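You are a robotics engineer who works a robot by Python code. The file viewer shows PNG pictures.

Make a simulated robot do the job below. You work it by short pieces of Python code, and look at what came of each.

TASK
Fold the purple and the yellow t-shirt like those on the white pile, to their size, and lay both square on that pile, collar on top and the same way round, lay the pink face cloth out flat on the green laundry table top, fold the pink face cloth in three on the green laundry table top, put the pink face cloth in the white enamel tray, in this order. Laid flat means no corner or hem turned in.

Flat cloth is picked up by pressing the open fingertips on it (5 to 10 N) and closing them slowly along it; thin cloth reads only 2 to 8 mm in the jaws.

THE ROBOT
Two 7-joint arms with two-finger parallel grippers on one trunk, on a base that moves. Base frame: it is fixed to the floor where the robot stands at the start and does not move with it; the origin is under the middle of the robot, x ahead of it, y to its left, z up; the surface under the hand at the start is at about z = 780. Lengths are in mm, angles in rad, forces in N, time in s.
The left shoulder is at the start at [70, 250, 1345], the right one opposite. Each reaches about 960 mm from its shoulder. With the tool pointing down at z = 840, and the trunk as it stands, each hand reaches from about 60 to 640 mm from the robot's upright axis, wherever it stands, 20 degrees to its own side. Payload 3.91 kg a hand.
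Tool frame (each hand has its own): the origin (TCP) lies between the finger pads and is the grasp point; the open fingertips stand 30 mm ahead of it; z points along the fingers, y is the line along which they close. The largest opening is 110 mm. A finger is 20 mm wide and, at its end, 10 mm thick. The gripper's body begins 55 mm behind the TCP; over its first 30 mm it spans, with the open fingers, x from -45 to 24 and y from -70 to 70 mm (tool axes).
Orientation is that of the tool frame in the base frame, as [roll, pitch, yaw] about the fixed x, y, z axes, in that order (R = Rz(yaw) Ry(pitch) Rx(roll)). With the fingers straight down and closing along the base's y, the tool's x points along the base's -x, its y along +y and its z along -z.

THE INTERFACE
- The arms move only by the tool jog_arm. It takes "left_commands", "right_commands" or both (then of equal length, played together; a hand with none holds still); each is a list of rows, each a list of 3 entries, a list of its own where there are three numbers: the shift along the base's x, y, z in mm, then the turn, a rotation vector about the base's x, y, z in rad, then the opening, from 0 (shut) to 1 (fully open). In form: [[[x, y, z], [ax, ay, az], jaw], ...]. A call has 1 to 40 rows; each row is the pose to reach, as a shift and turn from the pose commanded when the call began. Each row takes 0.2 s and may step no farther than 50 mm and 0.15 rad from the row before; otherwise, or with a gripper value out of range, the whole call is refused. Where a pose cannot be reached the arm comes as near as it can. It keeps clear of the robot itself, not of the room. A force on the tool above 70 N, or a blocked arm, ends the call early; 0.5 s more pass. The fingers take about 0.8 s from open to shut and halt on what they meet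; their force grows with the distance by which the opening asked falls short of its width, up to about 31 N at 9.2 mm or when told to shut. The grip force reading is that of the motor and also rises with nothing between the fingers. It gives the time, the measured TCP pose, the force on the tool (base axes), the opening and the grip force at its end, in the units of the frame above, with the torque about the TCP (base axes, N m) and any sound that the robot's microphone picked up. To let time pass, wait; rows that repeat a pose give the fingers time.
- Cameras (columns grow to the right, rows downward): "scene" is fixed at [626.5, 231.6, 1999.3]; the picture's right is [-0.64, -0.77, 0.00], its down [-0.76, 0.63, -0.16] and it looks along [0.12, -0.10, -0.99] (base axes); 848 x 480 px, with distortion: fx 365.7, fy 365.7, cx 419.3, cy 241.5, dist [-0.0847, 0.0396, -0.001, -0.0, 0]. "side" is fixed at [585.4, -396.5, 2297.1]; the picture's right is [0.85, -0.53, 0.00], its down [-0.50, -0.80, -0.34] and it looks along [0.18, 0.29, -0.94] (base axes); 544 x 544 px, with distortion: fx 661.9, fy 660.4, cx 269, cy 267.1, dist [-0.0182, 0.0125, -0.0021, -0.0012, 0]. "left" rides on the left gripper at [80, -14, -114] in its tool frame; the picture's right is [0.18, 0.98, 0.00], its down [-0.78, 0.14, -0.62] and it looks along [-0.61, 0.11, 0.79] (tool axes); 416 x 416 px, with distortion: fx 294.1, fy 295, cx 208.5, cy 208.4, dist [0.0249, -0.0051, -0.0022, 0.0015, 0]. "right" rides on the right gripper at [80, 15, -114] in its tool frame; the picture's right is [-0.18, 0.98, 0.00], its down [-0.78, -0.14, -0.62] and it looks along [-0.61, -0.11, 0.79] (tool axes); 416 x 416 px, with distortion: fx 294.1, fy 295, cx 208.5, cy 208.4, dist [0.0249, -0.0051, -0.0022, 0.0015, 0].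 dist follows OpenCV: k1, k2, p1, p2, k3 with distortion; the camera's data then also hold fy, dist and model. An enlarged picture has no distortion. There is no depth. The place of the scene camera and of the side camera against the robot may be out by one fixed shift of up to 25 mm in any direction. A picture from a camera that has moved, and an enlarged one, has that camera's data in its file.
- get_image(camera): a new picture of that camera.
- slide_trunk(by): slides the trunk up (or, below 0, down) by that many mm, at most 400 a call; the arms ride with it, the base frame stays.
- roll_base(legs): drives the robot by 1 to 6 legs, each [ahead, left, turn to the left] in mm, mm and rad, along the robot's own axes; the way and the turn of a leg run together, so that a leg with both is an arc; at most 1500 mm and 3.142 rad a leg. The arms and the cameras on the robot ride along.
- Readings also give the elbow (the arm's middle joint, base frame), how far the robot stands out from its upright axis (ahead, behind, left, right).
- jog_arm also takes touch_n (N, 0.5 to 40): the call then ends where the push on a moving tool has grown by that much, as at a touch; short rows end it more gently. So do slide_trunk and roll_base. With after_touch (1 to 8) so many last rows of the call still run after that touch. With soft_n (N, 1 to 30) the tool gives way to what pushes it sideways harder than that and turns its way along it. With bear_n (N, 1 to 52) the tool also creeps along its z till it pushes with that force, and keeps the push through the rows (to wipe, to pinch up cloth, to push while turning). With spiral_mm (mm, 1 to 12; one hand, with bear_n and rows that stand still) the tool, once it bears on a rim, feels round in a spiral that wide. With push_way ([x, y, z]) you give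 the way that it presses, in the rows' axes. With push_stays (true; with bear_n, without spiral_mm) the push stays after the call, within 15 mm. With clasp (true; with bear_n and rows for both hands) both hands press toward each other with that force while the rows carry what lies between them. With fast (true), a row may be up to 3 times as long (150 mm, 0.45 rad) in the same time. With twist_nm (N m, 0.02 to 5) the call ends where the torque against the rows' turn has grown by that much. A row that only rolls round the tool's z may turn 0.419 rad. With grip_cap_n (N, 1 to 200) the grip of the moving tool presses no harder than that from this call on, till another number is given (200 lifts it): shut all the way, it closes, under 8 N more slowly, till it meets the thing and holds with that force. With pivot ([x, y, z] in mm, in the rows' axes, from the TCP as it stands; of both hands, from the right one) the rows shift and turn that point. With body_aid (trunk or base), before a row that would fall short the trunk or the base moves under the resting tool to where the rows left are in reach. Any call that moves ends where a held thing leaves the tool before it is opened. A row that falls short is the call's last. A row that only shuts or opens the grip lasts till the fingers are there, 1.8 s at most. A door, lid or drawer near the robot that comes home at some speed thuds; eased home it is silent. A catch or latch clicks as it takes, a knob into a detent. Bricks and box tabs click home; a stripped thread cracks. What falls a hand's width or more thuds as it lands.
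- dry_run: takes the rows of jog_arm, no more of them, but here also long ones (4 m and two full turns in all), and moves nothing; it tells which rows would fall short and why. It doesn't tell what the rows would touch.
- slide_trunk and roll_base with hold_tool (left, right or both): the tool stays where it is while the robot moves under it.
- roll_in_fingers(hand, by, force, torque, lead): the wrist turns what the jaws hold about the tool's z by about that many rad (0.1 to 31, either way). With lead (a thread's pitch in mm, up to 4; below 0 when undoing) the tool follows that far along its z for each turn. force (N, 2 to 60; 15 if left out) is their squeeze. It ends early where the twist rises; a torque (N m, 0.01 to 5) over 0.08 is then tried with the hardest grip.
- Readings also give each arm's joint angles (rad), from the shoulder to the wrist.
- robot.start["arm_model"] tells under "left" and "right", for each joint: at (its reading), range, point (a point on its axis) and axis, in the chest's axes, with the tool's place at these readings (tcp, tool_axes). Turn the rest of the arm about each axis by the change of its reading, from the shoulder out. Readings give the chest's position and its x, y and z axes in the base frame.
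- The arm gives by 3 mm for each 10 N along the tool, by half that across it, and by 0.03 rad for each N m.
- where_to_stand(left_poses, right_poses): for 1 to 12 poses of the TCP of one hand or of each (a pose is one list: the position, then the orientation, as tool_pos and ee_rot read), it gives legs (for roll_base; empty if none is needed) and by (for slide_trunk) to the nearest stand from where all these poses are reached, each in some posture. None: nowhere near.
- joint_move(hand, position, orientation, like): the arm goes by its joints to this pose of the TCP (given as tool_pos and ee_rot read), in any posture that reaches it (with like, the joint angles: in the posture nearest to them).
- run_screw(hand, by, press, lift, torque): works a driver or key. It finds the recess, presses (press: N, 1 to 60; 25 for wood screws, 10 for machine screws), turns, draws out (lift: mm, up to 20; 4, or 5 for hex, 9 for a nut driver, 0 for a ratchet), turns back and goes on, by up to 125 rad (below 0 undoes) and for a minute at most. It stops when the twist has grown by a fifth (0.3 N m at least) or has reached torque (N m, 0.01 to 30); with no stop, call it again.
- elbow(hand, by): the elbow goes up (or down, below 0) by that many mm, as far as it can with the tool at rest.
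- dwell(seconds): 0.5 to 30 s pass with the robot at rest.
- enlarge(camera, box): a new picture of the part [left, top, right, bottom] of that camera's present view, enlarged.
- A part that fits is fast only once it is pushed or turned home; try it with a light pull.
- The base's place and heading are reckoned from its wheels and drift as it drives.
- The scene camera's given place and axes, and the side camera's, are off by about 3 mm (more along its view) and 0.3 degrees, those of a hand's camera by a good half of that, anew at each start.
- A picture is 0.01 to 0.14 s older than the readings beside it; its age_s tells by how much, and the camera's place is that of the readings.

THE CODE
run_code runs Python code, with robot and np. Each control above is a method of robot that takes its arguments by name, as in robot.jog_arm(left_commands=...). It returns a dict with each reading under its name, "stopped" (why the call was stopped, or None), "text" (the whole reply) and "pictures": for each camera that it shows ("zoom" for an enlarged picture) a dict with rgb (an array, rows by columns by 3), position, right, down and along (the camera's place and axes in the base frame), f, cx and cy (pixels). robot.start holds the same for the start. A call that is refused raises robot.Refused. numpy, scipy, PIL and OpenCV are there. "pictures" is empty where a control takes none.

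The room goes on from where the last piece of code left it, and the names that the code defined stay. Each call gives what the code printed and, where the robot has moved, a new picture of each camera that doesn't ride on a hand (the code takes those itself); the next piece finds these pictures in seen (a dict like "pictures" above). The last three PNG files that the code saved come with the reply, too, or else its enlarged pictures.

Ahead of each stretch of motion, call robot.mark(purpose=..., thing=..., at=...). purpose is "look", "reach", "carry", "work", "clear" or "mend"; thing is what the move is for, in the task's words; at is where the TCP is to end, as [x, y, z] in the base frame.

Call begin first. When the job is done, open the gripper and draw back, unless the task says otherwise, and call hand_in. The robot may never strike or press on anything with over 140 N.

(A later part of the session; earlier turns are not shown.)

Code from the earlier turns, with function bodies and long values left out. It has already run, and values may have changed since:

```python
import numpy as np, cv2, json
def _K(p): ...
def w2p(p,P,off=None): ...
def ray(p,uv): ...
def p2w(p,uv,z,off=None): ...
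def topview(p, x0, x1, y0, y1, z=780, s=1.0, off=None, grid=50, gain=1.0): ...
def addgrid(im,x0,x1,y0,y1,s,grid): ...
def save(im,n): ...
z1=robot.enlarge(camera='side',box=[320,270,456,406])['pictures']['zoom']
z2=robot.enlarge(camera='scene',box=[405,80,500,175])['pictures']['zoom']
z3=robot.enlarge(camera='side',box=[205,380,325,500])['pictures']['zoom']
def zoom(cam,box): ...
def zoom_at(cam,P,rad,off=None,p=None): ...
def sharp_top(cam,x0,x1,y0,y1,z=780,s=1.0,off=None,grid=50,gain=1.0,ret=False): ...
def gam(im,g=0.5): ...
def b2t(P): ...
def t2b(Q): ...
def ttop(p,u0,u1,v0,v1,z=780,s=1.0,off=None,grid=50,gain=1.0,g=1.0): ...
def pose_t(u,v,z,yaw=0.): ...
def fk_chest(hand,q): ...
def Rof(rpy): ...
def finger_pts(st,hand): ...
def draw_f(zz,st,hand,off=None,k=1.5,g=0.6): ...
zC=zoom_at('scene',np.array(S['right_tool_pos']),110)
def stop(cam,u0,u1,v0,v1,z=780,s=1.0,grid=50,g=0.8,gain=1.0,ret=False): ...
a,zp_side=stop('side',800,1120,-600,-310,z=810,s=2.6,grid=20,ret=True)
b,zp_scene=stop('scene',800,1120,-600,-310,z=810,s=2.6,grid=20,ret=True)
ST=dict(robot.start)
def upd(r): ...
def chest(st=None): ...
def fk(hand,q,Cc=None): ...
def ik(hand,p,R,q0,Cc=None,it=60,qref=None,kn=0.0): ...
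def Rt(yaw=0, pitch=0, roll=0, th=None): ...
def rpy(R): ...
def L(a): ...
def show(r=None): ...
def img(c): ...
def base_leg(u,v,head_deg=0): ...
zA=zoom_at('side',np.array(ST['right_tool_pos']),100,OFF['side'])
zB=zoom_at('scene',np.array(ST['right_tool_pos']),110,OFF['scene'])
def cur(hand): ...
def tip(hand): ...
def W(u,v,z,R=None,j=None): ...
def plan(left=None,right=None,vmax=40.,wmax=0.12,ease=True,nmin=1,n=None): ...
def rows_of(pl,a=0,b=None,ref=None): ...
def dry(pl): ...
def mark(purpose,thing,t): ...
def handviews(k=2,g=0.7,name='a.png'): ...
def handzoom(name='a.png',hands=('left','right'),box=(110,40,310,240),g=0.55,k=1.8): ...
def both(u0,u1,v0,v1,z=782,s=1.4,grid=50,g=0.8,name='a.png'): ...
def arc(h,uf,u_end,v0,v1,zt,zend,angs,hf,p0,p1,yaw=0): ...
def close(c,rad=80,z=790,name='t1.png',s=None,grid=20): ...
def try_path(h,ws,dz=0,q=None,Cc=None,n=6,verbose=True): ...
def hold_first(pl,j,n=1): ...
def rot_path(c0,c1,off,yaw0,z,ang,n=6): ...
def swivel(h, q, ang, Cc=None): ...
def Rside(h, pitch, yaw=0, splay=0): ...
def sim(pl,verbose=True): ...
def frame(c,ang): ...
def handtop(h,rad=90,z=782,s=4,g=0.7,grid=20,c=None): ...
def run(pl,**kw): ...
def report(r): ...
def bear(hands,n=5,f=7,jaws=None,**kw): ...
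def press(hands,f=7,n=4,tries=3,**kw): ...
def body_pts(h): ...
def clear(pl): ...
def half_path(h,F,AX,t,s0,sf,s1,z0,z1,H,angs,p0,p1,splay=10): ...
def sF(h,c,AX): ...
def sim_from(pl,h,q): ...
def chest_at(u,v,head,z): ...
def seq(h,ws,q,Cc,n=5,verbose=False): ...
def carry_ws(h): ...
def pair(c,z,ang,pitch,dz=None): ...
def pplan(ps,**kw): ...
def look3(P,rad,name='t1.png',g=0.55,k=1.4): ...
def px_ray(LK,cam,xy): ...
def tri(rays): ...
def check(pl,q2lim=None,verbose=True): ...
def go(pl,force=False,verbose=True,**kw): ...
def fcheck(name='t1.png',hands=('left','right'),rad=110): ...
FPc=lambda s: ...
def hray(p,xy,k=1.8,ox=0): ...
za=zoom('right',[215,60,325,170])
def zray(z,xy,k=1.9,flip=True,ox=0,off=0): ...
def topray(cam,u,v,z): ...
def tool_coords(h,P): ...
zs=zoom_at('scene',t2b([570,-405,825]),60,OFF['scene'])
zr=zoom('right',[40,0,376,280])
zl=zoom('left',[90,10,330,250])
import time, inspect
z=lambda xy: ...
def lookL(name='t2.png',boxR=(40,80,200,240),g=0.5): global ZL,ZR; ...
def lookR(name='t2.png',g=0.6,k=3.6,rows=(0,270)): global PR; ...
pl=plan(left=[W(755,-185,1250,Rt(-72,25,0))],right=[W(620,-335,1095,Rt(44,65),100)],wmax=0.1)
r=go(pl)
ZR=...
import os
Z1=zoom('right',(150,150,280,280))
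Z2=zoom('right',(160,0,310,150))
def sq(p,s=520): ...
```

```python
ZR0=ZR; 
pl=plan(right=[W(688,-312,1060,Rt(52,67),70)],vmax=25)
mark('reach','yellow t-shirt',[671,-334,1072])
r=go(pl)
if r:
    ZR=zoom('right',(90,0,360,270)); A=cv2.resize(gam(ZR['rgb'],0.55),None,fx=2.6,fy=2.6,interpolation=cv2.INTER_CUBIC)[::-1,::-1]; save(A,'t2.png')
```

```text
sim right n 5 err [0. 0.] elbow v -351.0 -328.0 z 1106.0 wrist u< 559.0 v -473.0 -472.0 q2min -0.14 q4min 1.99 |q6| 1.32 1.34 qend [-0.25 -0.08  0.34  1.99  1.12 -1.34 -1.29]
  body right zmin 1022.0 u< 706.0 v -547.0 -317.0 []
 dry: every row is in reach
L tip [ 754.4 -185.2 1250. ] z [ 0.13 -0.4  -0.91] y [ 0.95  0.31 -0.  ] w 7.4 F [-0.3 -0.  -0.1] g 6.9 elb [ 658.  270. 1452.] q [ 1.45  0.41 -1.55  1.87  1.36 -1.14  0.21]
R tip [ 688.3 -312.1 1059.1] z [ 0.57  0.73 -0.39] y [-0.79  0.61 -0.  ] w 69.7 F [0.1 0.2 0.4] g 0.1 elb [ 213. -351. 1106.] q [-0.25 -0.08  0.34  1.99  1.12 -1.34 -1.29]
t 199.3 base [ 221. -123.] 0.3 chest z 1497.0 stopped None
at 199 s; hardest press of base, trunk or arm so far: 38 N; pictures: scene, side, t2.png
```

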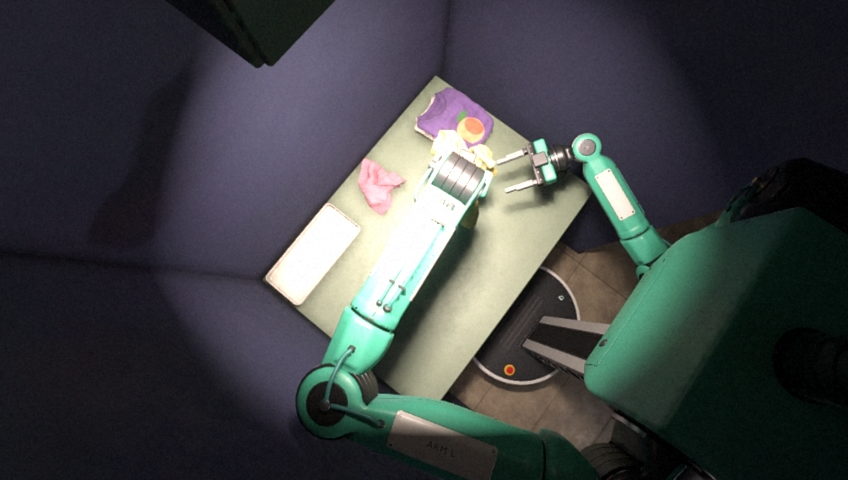

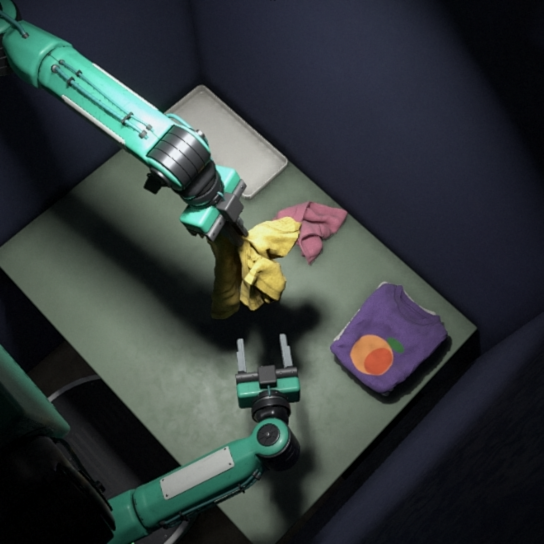

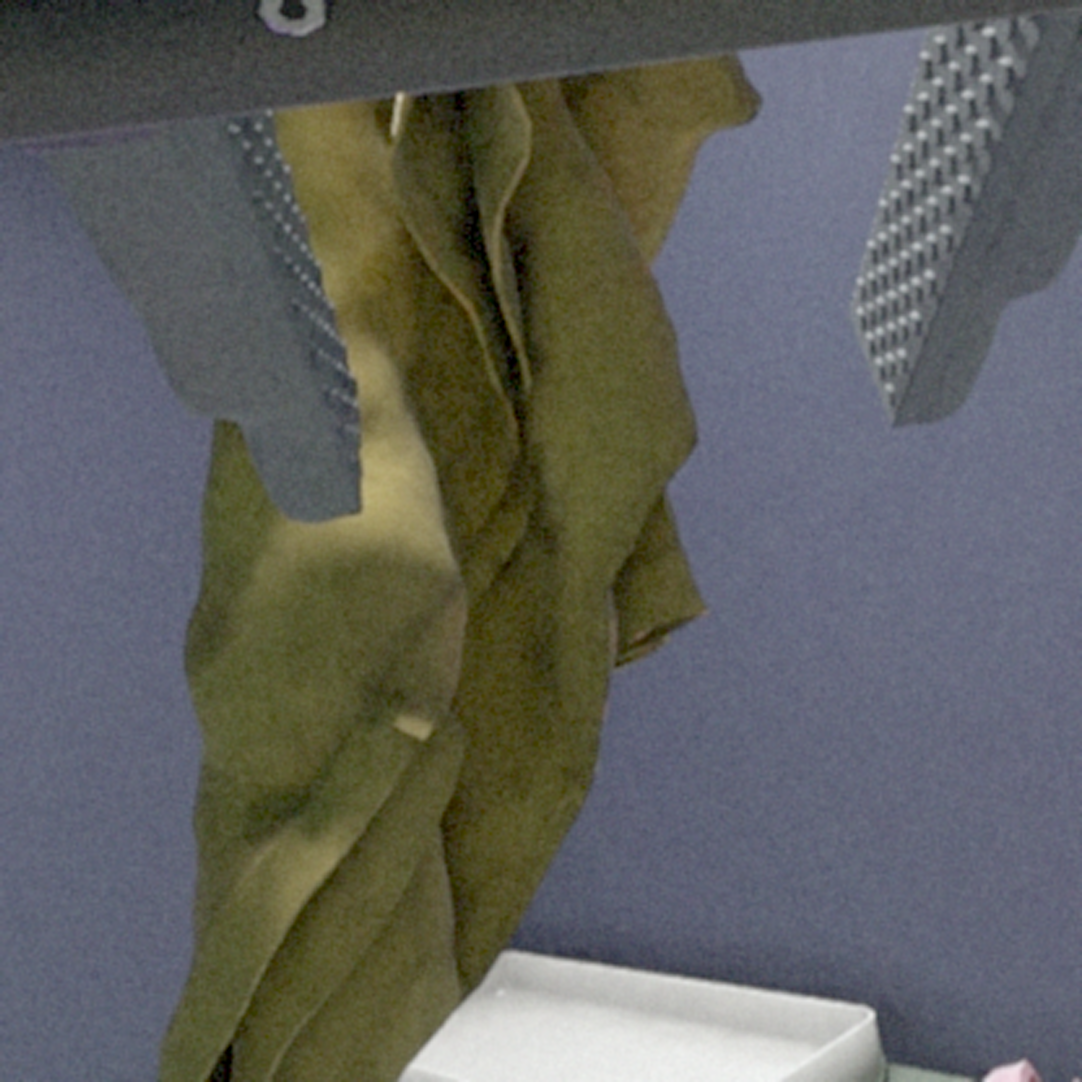

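```python
F={'lit kink':((520,350),(397,135)),'hem L bulge':((582,560),(520,440)),'hem vanishes':((560,680),(467,598)),'corner R':((738,707),(706,610)),'bright spot':((553,832),(428,738)),'R flap tip':((744,580),(697,440)),'back lobe':((752,270),(760,110)),'col kink':((557,700),(467,598)),'hem R kink':((637,330),(530,135))}
for k,(a,b) in F.items(): print(k,tri([zray(ZR0,a,2.6),zray(ZR,b,2.6)]))
Z1=zoom('right',(170,80,290,200)); Z2=zoom('right',(200,0,340,140))
save(np.hstack([cv2.resize(gam(z_['rgb'],0.5),None,fx=1.9,fy=1.9,interpolation=cv2.INTER_CUBIC)[::-1,::-1] for z_ in (Z1,Z2)]),'t2.png')
acc=np.mean([zoom('right',(160,0,340,180))['rgb'].astype(float) for i in range(6)],0)
acc=np.clip((acc/np.percentile(acc[...,1],97))**0.7*255,0,255).astype(np.uint8)
save(cv2.resize(acc,None,fx=2.8,fy=2.8,interpolation=cv2.INTER_CUBIC)[::-1,::-1],'t1.png')
```

```text
lit kink (array([ 701.8, -249.7, 1126.7]), np.float64(2.7))
hem L bulge (array([ 754.8, -210.7, 1072.7]), np.float64(0.3))
hem vanishes (array([ 733.3, -213.7, 1041.6]), np.float64(2.4))
corner R (array([ 776.1, -240.3, 1027.5]), np.float64(0.6))
bright spot (array([ 705.5, -232.2, 1015.8]), np.float64(0.6))
R flap tip (array([ 761.2, -260.1, 1062.4]), np.float64(1.2))
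back lobe (array([ 835.5, -237.6, 1156.6]), np.float64(2.2))
col kink (array([ 730.2, -216. , 1039.5]), np.float64(0.0))
hem R kink (array([ 725.9, -264.5, 1126.4]), np.float64(0.2))
at 200 s; hardest press of base, trunk or arm so far: 38 N; pictures: t2.png, t1.png
```

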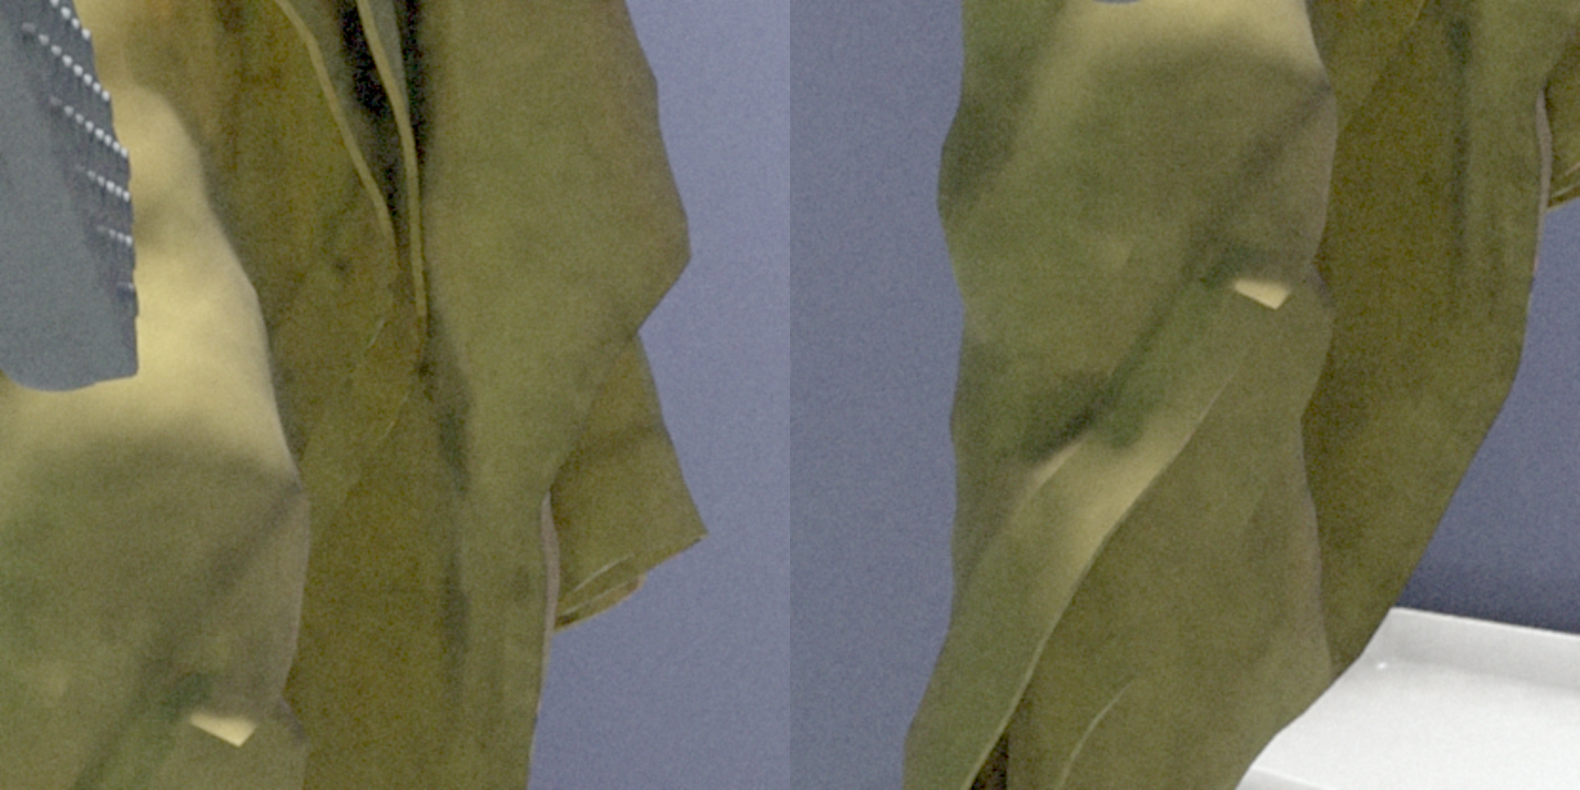

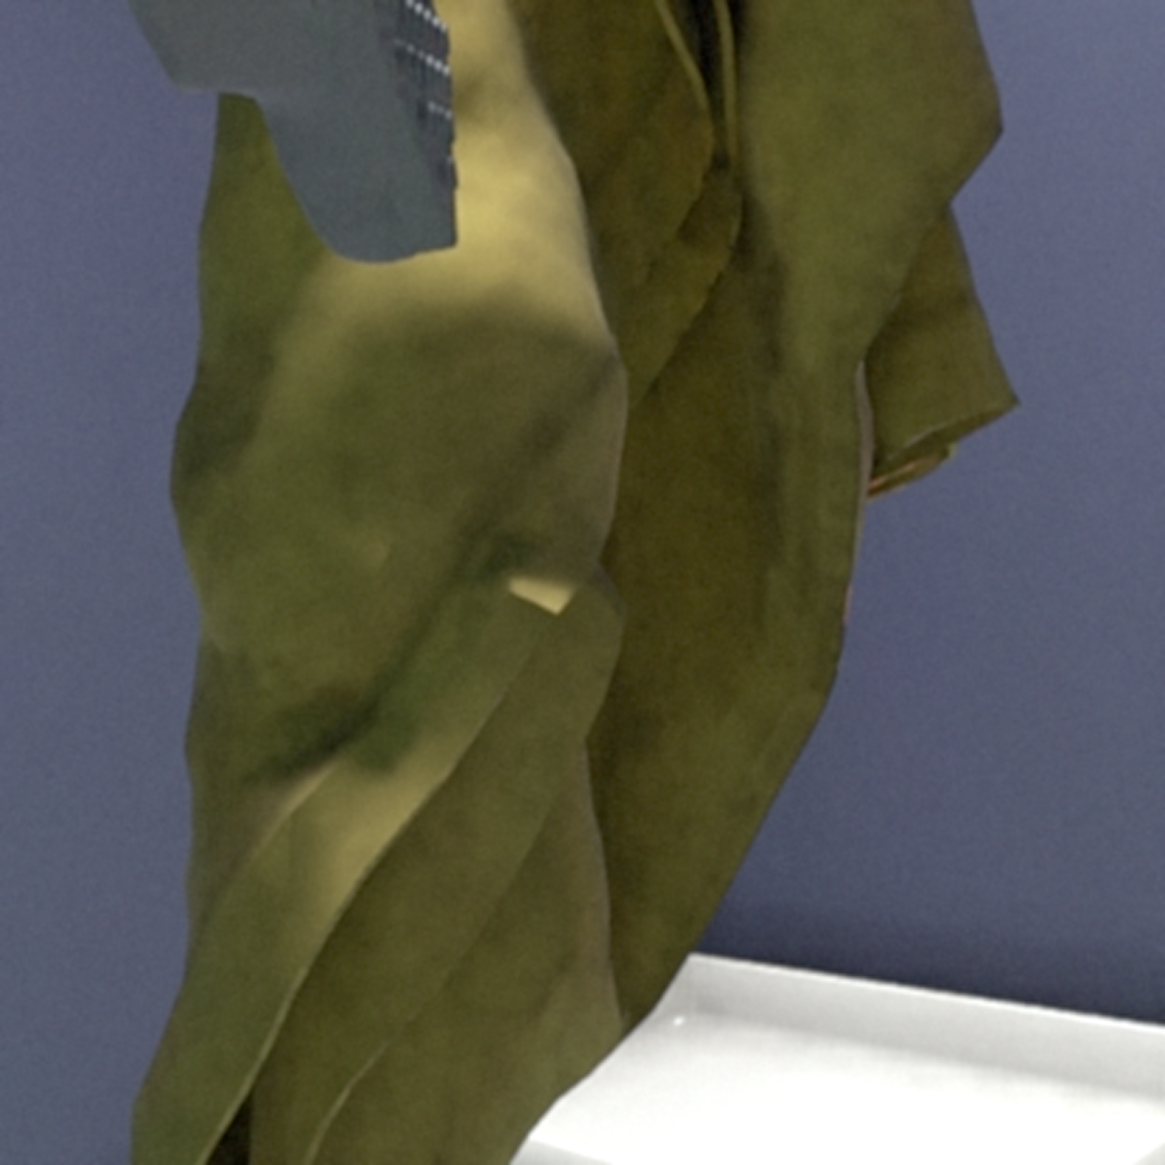

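```python
pl=plan(left=[W(762,-190,1350,Rt(-72,25,0))],right=[W(645,-295,1012,Rt(64,88),56)],vmax=20,wmax=0.08)
mark('reach','yellow t-shirt',[632,-322,1013])
r=go(pl)
def zR(box=(90,0,360,270),k=2.6,g=0.55,name='t2.png'):
    z_=zoom('right',box); save(cv2.resize(gam(z_['rgb'],g),None,fx=k,fy=k,interpolation=cv2.INTER_CUBIC)[::-1,::-1],name); return z_
if r:
    time.sleep(2.5)
    ZR0=zR()
```

```text
sim left n 7 err [0. 0.] elbow v 261.0 269.0 z 1456.0 wrist u< 728.0 v -101.0 -97.0 q2min 0.39 q4min 1.84 |q6| 1.15 1.26 qend [ 1.59  0.39 -1.45  1.84  1.53 -1.26  0.2 ]
 sim right n 7 err [0. 0.] elbow v -358.0 -352.0 z 1106.0 wrist u< 558.0 v -492.0 -475.0 q2min -0.08 q4min 1.65 |q6| 1.34 1.49 qend [-0.25 -0.06  0.38  1.65  1.59 -1.49 -1.75]
  arms min axis distance 378.0
  body left zmin 1325.0 u< 830.0 v -216.0 -27.0 []
  body right zmin 921.0 u< 703.0 v -561.0 -319.0 []
 dry: every row is in reach
L tip [ 761.5 -189.5 1349.8] z [ 0.13 -0.4  -0.91] y [0.95 0.31 0.  ] w 7.4 F [-0.2 -0.1 -0.1] g 6.6 elb [ 664.  261. 1507.] q [ 1.6   0.39 -1.45  1.84  1.54 -1.26  0.2 ]
R tip [ 644.5 -295.4 1012.8] z [ 0.44  0.9  -0.03] y [-0.9   0.44  0.  ] w 56.8 F [0.1 0.4 1. ] g 0.1 elb [ 210. -358. 1104.] q [-0.25 -0.06  0.38  1.66  1.59 -1.49 -1.74]
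t 201.9 base [ 221. -123.] 0.3 chest z 1495.1 stopped None
at 202 s; hardest press of base, trunk or arm so far: 38 N; pictures: scene, side, t2.png
```

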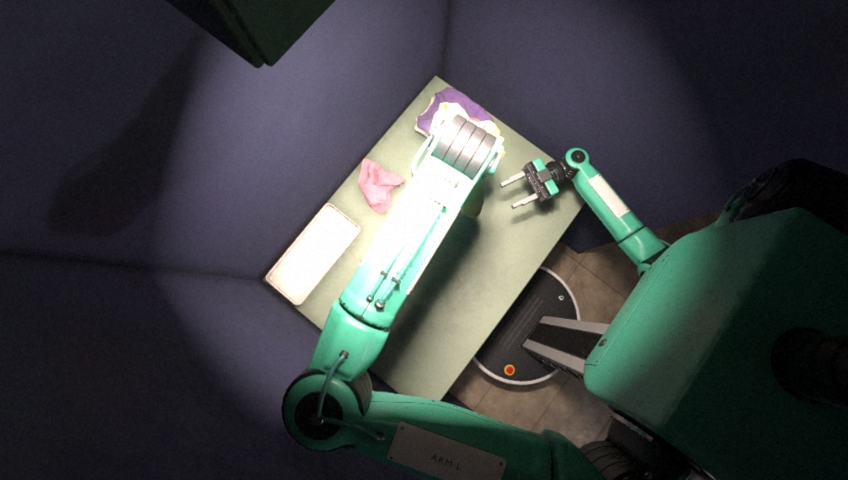

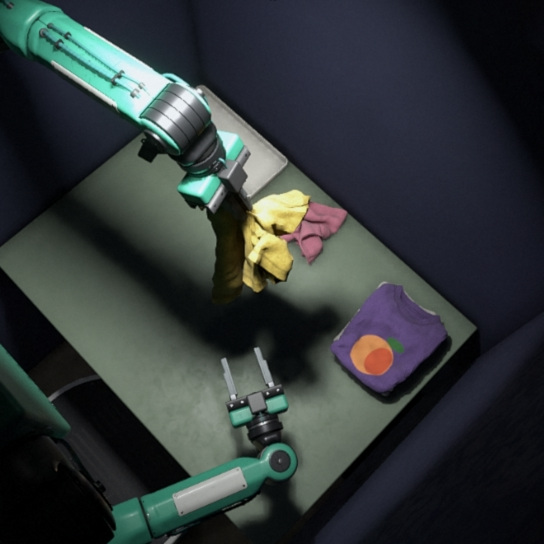

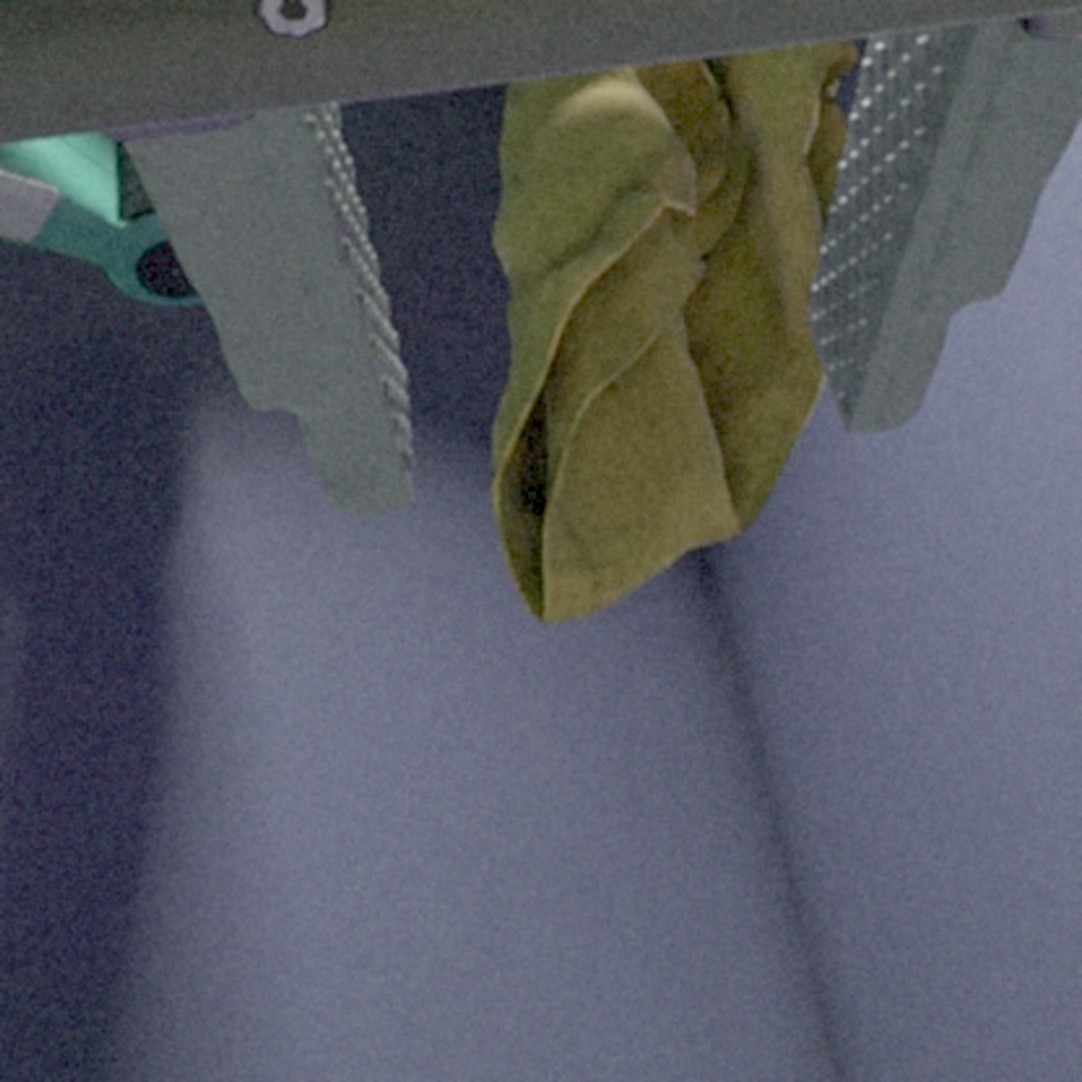

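```python
print(tri([zray(ZR0,(690,212),2.6)]*1+[(t2b([712,-237,2000]),np.array([0,0,-1.]))]))
for xy in [(547,622),(740,535),(494,480),(690,212)]:
    o,d=zray(ZR0,xy,2.6); print(xy,[b2t(o+d*s).round().tolist() for s in (220,240,260,280,300)])
LK=look3(np.array([715,-200,1030.]),110,'t1.png',g=0.45)
```

```text
(array([ 713.8, -238.5, 1107.5]), np.float64(2.4))
(547, 622) [[663.0, -234.0, 1009.0], [671.0, -218.0, 1015.0], [680.0, -201.0, 1022.0], [689.0, -184.0, 1028.0], [697.0, -167.0, 1034.0]]
(740, 535) [[692.0, -256.0, 1016.0], [704.0, -241.0, 1023.0], [715.0, -227.0, 1030.0], [727.0, -212.0, 1037.0], [738.0, -197.0, 1044.0]]
(494, 480) [[653.0, -241.0, 1033.0], [661.0, -224.0, 1042.0], [669.0, -208.0, 1050.0], [677.0, -192.0, 1059.0], [685.0, -176.0, 1067.0]]
(690, 212) [[681.0, -282.0, 1068.0], [691.0, -270.0, 1079.0], [701.0, -258.0, 1091.0], [712.0, -245.0, 1103.0], [722.0, -233.0, 1115.0]]
at 202 s; hardest press of base, trunk or arm so far: 38 N; pictures: t1.png
```

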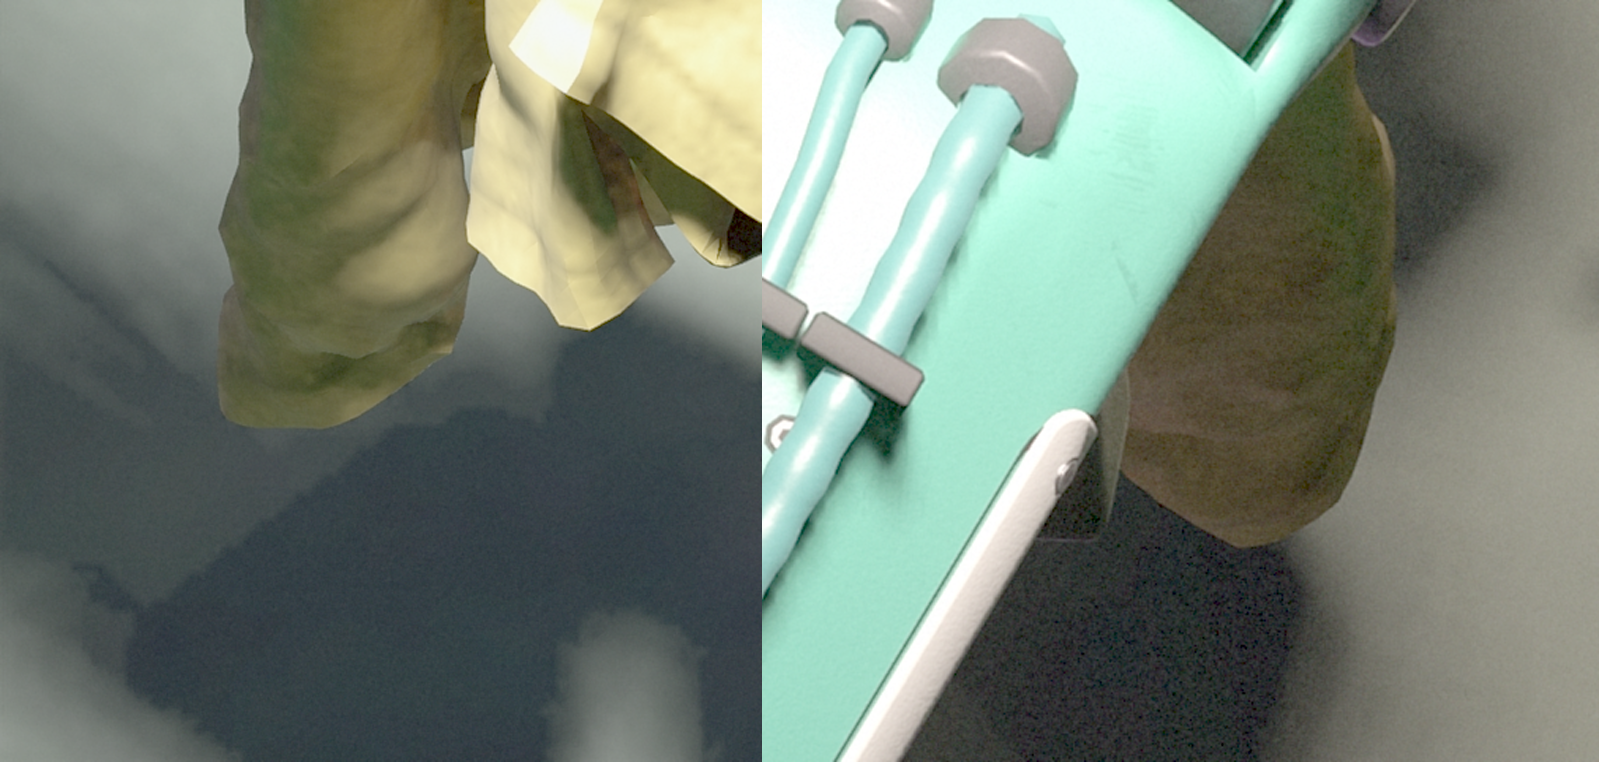

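```python
print(tri([zray(ZR0,(547,622),2.6),px_ray(LK,'scene',(1245,547))]))
print(tri([zray(ZR0,(547,622),2.6),px_ray(LK,'side',(235,420))]))
print(tri([zray(ZR0,(494,480),2.6),px_ray(LK,'side',(222,400))]))
print(tri([zray(ZR0,(690,212),2.6),px_ray(LK,'side',(450,352))]))
print(tri([zray(ZR0,(494,480),2.6),px_ray(LK,'scene',(1245,547))]))
for xy in [(1245,547),(1125,470),(1340,500)]:
    o,d=px_ray(LK,'scene',xy); print(xy,[b2t(o+d*(zz-o[2])/d[2]).round().tolist() for zz in (1010,1030,1050)])
```

```text
(array([ 686.7, -180.6, 1028.2]), np.float64(3.3))
(array([ 684.8, -183.1, 1027.7]), np.float64(3.8))
(array([ 678.6, -185.4, 1061.9]), np.float64(1.2))
(array([ 718.8, -230.7, 1114.3]), np.float64(3.5))
(array([ 685. , -169. , 1069.8]), np.float64(2.6))
(1245, 547) [[684.0, -184.0, 1010.0], [684.0, -178.0, 1030.0], [683.0, -173.0, 1050.0]]
(1125, 470) [[716.0, -181.0, 1010.0], [714.0, -176.0, 1030.0], [713.0, -171.0, 1050.0]]
(1340, 500) [[674.0, -205.0, 1010.0], [674.0, -199.0, 1030.0], [674.0, -194.0, 1050.0]]
at 202 s; hardest press of base, trunk or arm so far: 38 N; pictures: none, as the robot has not moved
```

```python
Rr=Rt(22,88); dirr=np.array([np.cos(np.radians(22)),np.sin(np.radians(22)),0])
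G=np.array([711,-184,1044.]); A_=G-62*dirr
pl=plan(right=[W(625,-255,1028,Rt(43,88),58),W(*A_,Rr,58)],vmax=25,wmax=0.1)
mark('reach','yellow t-shirt',G-30*dirr)
r=go(pl)
if r:
    ZR=zR(); LK=look3(np.array([690,-195,1040.]),110,'t1.png',g=0.5)
```

```text
sim right n 10 err [0.02 0.  ] elbow v -348.0 -230.0 z 1107.0 wrist u< 534.0 v -485.0 -289.0 q2min -0.38 q4min 1.69 |q6| 0.61 1.47 qend [-0.59 -0.38  0.07  1.91  1.64 -0.61 -2.02]
  body right zmin 922.0 u< 663.0 v -555.0 -174.0 []
 dry: every row is in reach
L tip [ 761.9 -189.4 1349.9] z [ 0.13 -0.4  -0.91] y [0.95 0.31 0.  ] w 7.4 F [-0.1 -0.4 -0.2] g 6.6 elb [ 664.  261. 1508.] q [ 1.59  0.39 -1.46  1.84  1.53 -1.25  0.2 ]
R tip [ 653.2 -206.7 1043.3] z [ 0.92  0.38 -0.04] y [-0.38  0.93 -0.  ] w 56.8 F [0.3 0.3 0.9] g 0.0 elb [  93. -319. 1155.] q [-0.58 -0.14 -0.12  1.91  1.91 -0.37 -2.14]
t 206.3 base [ 221. -123.] 0.3 chest z 1497.0 stopped None
at 207 s; hardest press of base, trunk or arm so far: 38 N; pictures: scene, side, t2.png, t1.png
```

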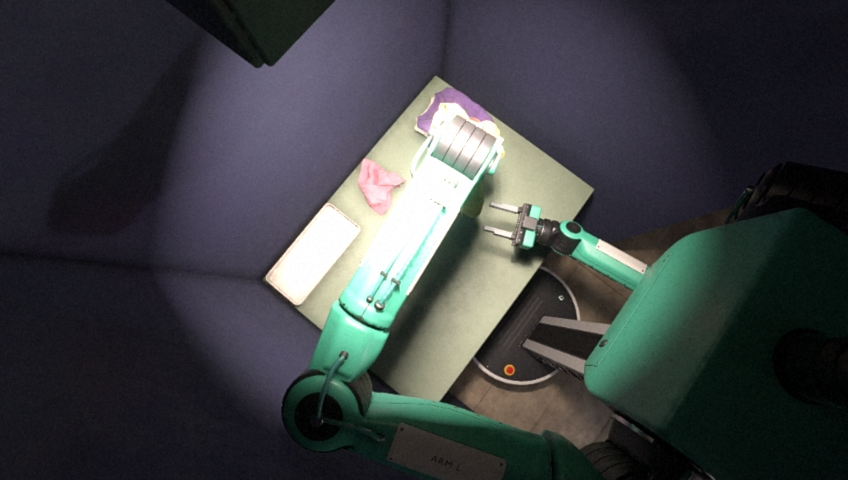

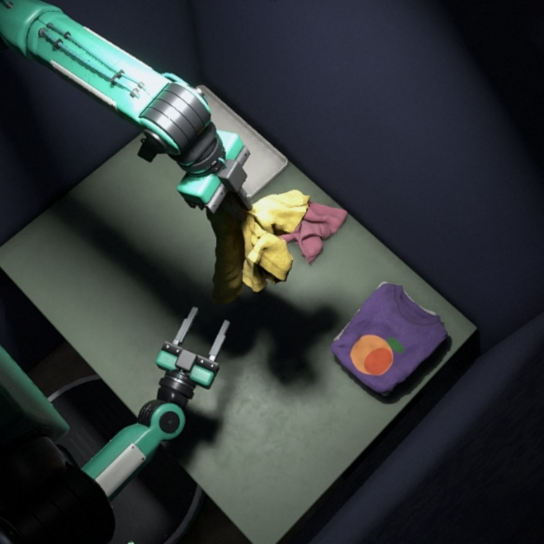

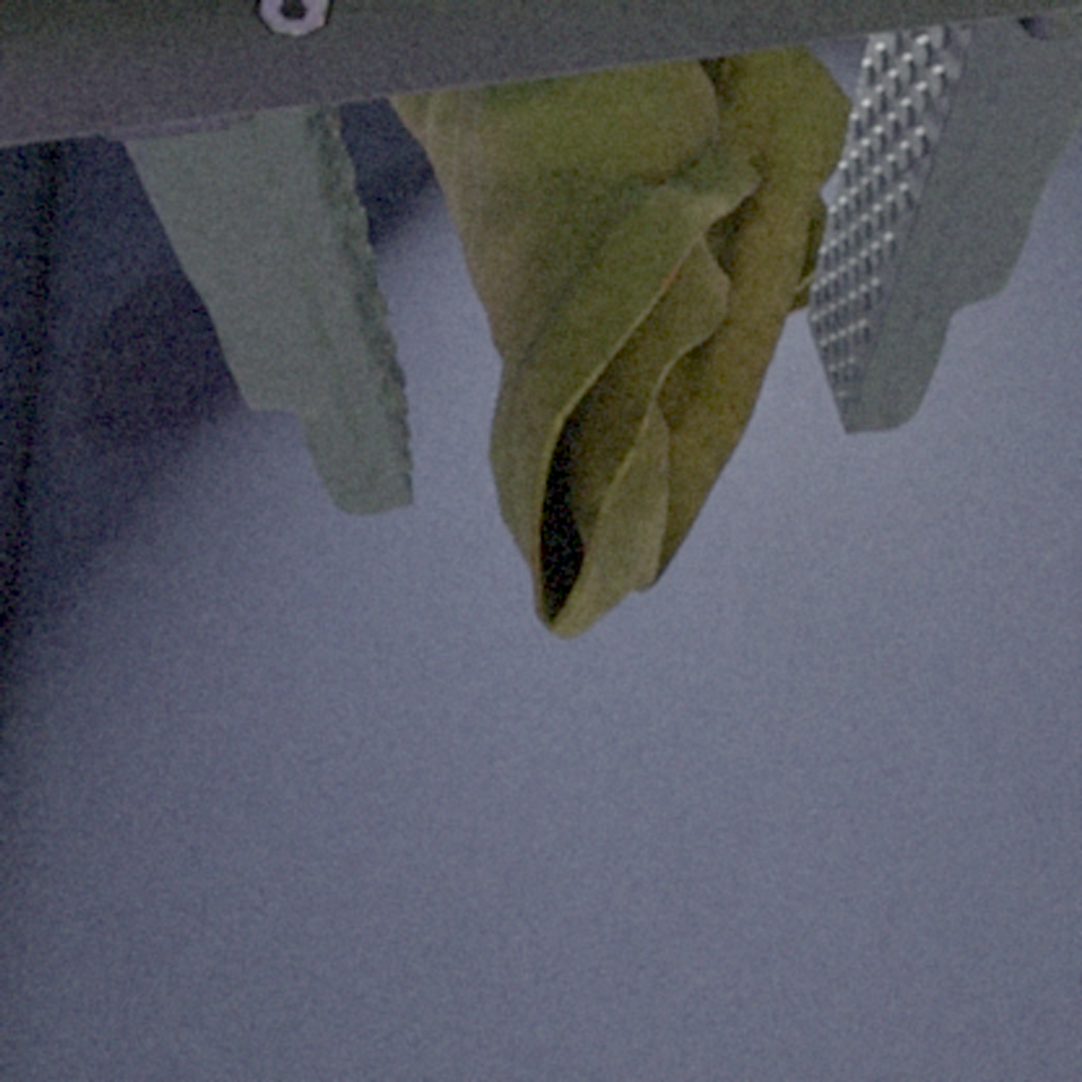

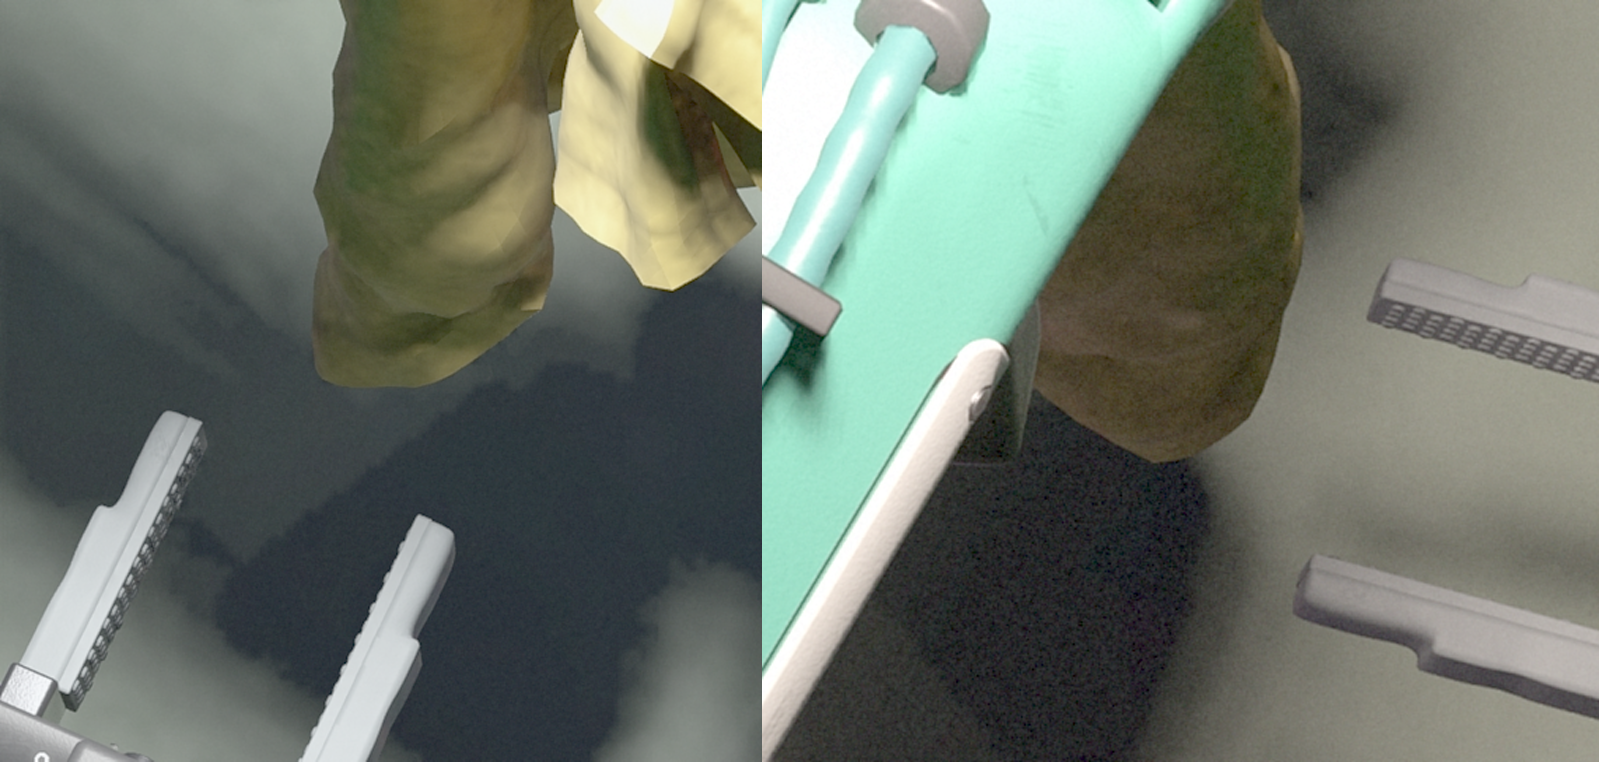

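```python
C,e=tri([zray(ZR0,(547,622),2.6),zray(ZR,(560,628),2.6)]); print('corner',C,e,tool_coords('right',C))
S,e=tri([zray(ZR0,(740,535),2.6),zray(ZR,(655,585),2.6)]); print('seam',S,e,tool_coords('right',S))
Hh,e=tri([zray(ZR0,(690,212),2.6),zray(ZR,(757,180),2.6)]); print('hem kink',Hh,e,tool_coords('right',Hh))
tc=tool_coords('right',C); p,R=cur('right')
G=b2t(p+R@np.array([tc[0]-16,tc[1]-3,tc[2]+27])); print(G)
if abs(tc[1])<20 and 45<tc[2]<90:
    mark('reach','yellow t-shirt',G-30*dirr)
    pl=plan(right=[W(*(G-20*dirr),None,56),W(*G,None,46)],vmax=22)
    r=go(pl,verbose=False)
    if r: ZR2=zR(name='t2.png')
```

```text
corner [ 689.8 -181.5 1030.2] 1.2 [11.4  9.5 73.9]
seam [ 749.7 -181.4 1053.3] 1.8 [-13.7 -13.2 128.4]
hem kink [ 722.9 -229.9 1120.9] 3.6 [-79.4 -48.2  82.7]
[ 716.45444205 -173.77565162 1045.17887522]
 dry: every row is in reach
L tip [ 762.1 -189.  1349.8] z [ 0.13 -0.4  -0.91] y [0.95 0.31 0.  ] w 7.4 F [-0.1 -0.4 -0.2] g 7.2 elb [ 664.  261. 1508.] q [ 1.59  0.39 -1.46  1.84  1.53 -1.26  0.2 ]
R tip [ 717.3 -172.9 1045.1] z [ 0.93  0.38 -0.04] y [-0.38  0.93 -0.  ] w 45.5 F [0.1 0.4 0.8] g 0.1 elb [ 154. -324. 1125.] q [-0.4  -0.12 -0.2   1.81  1.84 -0.23 -2.05]
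t 208.7 base [ 221. -123.] 0.3 chest z 1496.8 stopped None
at 209 s; hardest press of base, trunk or arm so far: 38 N; pictures: scene, side, t2.png
```

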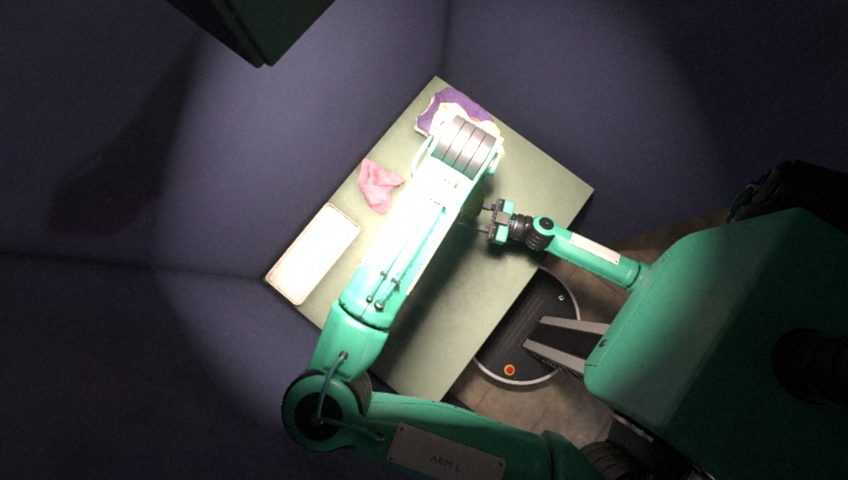

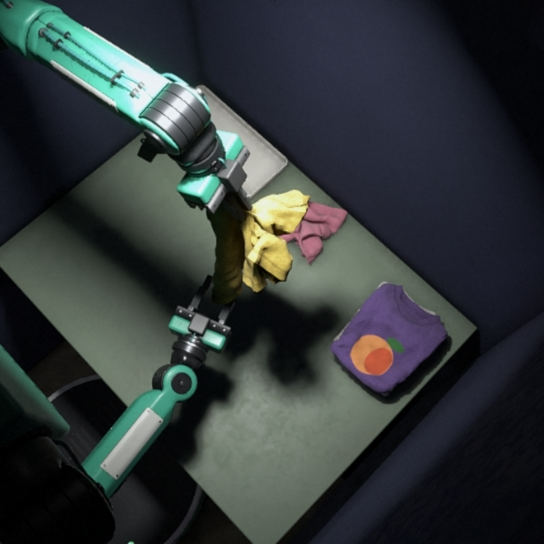

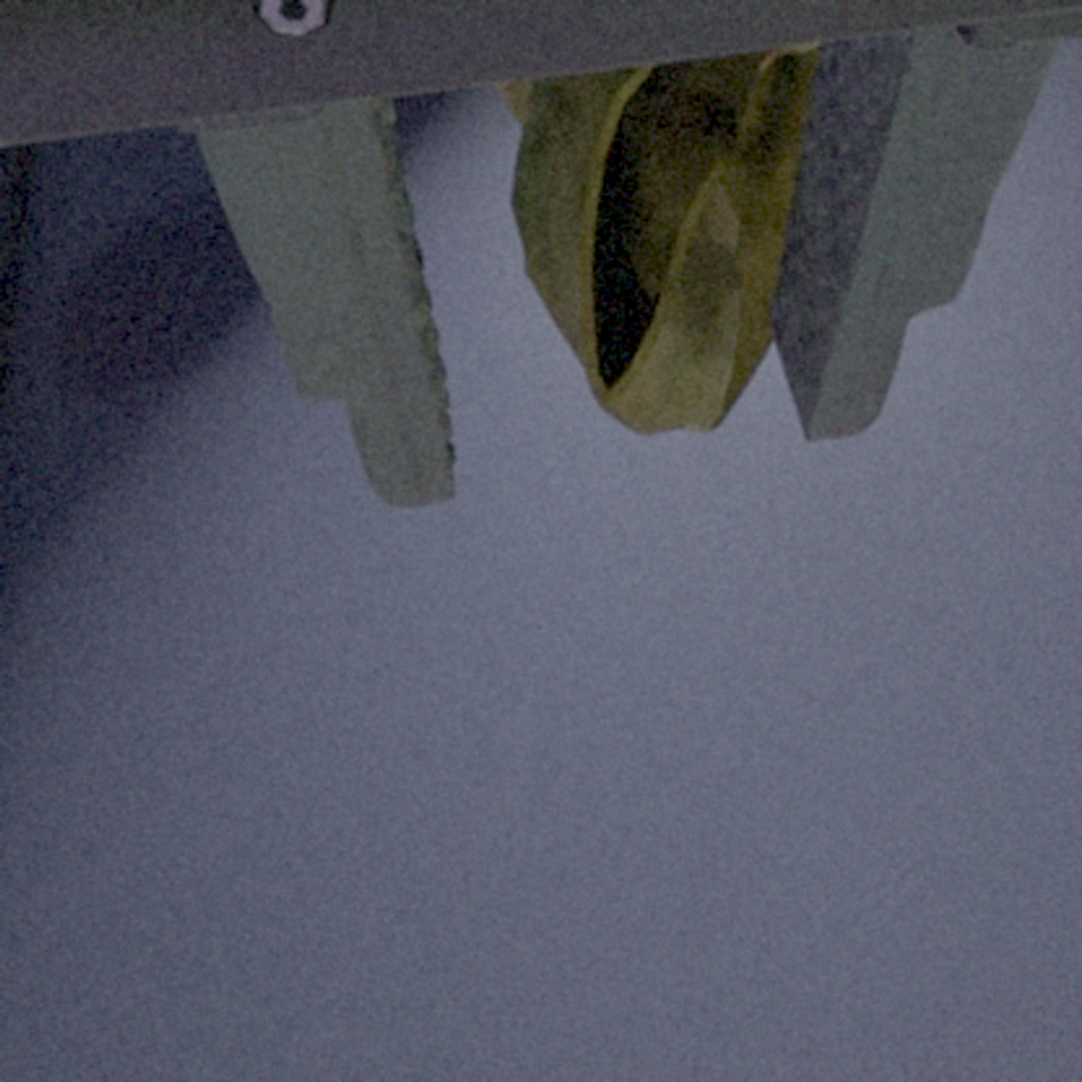

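```python
t=tip('right')
pl=plan(right=[W(*t,None,28),W(*t,None,10),W(*t,None,0),W(*t,None,0)],n=4,ease=False)
r=run(pl); print(ST['right_width'],ST['right_finger_force'])
ZR2=zR(name='t2.png',k=2)
for sw in (-40,-70):
    q=swivel('left',ST['left_joint angles'],sw); print('swivel',sw,b2t(fk('left',q)[2][3]).round(),q.round(2))
    seq('left',[W(745,-110,1290,Rt(-65,35)),W(700,-110,1130,Rt(-55,60)),W(650,-80,1030,Rt(-50,85))],q,chest(),verbose=True)
for tgt in [W(730,-280,1370,Rt(60,40)),W(740,-270,1370,Rt(45,55))]:
    seq('right',[W(705,-300,1130,Rt(40,70)),tgt],np.array(ST['right_joint angles']),chest(),verbose=True)
print([ (j['range']) for j in robot.start['arm_model']['left']['joints']] if 'joints' in robot.start['arm_model']['left'] else robot.start['arm_model']['left'])
```

```text
3.0 14.2
swivel -40 [ 644.  181. 1325.] [ 1.09  0.17 -0.85  1.84  1.13 -1.81  0.07]
    l [ 745. -110. 1290.] elb [ 566.  278. 1255.] wr [ 692.    4. 1470.] [ 0.82  0.42 -0.76  2.08  1.04 -1.61  0.05]
    l [ 700. -110. 1130.] elb [ 361.  326. 1159.] wr [ 591.   46. 1240.] [ 0.18  0.56 -0.74  2.14  0.61 -0.79 -0.06]
    l [ 650.  -80. 1030.] elb [ 293.  362. 1174.] wr [ 509.   88. 1049.] [-0.01  0.67 -0.94  1.83  0.64  0.21 -0.24]
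left err 0.0 elb v 201.0 362.0 elb z 1158.0 q2min 0.22 q4 1.83 2.18 |q6| 0.0 1.78
swivel -70 [ 623.  130. 1280.] [ 0.96  0.04 -0.68  1.84  0.96 -1.99 -0.04]
    l [ 745. -110. 1290.] elb [ 544.  216. 1205.] wr [ 692.    4. 1470.] [ 0.68  0.25 -0.57  2.08  0.91 -1.8  -0.08]
    l [ 700. -110. 1130.] elb [ 312.  260. 1121.] wr [ 591.   46. 1240.] [ 0.03  0.37 -0.52  2.14  0.66 -0.94 -0.33]
    l [ 650.  -80. 1030.] elb [ 348.  386. 1199.] wr [ 509.   88. 1049.] [ 0.19  0.75 -1.21  1.83  1.16  0.36 -0.65]
left err 0.0 elb v 147.0 386.0 elb z 1121.0 q2min 0.08 q4 1.83 2.18 |q6| 0.0 1.96
    r [ 705. -300. 1130.] elb [ 342. -724. 1308.] wr [ 547. -433. 1205.] [ 0.19  1.1  -0.94  2.18  2.73  0.3  -1.88]
    r [ 730. -280. 1370.] elb [ 459. -651. 1734.] wr [ 649. -376. 1576.] [ 2.59  0.8  -2.55  2.26  2.15 -0.31 -0.23]
right err 165.6 elb v -743.0 -534.0 elb z 1134.0 q2min 0.44 q4 1.92 2.4 |q6| 0.08 0.41
    r [ 705. -300. 1130.] elb [ 342. -724. 1308.] wr [ 547. -433. 1205.] [ 0.19  1.1  -0.94  2.18  2.73  0.3  -1.88]
    r [ 740. -270. 1370.] elb [ 450. -636. 1756.] wr [ 579. -346. 1564.] [ 2.65  0.74 -2.55  2.46  2.84  0.31 -0.92]
right err 150.1 elb v -741.0 -534.0 elb z 1134.0 q2min 0.44 q4 1.92 2.46 |q6| 0.28 0.51
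{'at': [0.4852, 0.2522, -0.26808, 1.6263, 0.38223, -2.02301, 0.30561], 'range': [[-1.15192, 2.96706], [-0.40143, 2.56563], [-2.56563, 2.56563], [0.03491, 2.51327], [-2.86234, 2.86234], [-2.00713, 2.00713], [-3.00197, 3.00197]], 'point': [[64.8, 174.5, 0.6], [64.8, 250.1, 0.6], [119.4, 280.1, -102.0], [264.4, 344.8, -333.5], [375.8, 317.5, -297.9], [591.1, 249.6, -186.8], [591.4, 249.6, -241.8]], 'axis': [[0.0, -1.0, 0.0001], [0.8828, 0.0, 0.4698], [-0.4549, -0.2495, 0.8549], [-0.1208, -0.9338, -0.3368], [-0.8557, 0.2699, -0.4414], [-0.2998, -0.954, -0.0022], [-0.0054, -0.0006, 1.0]], 'slides': [False, False, False, False, False, False, False], 'tcp': [592.1, 249.7, -376.8], 'tool_axes': [[-1.0, -0.0011, -0.0054], [-0.0011, 1.0, 0.0006], [0.0054, 0.0006, -1.0]]}
at 215 s; hardest press of base, trunk or arm so far: 38 N; pictures: scene, side, t2.png
```

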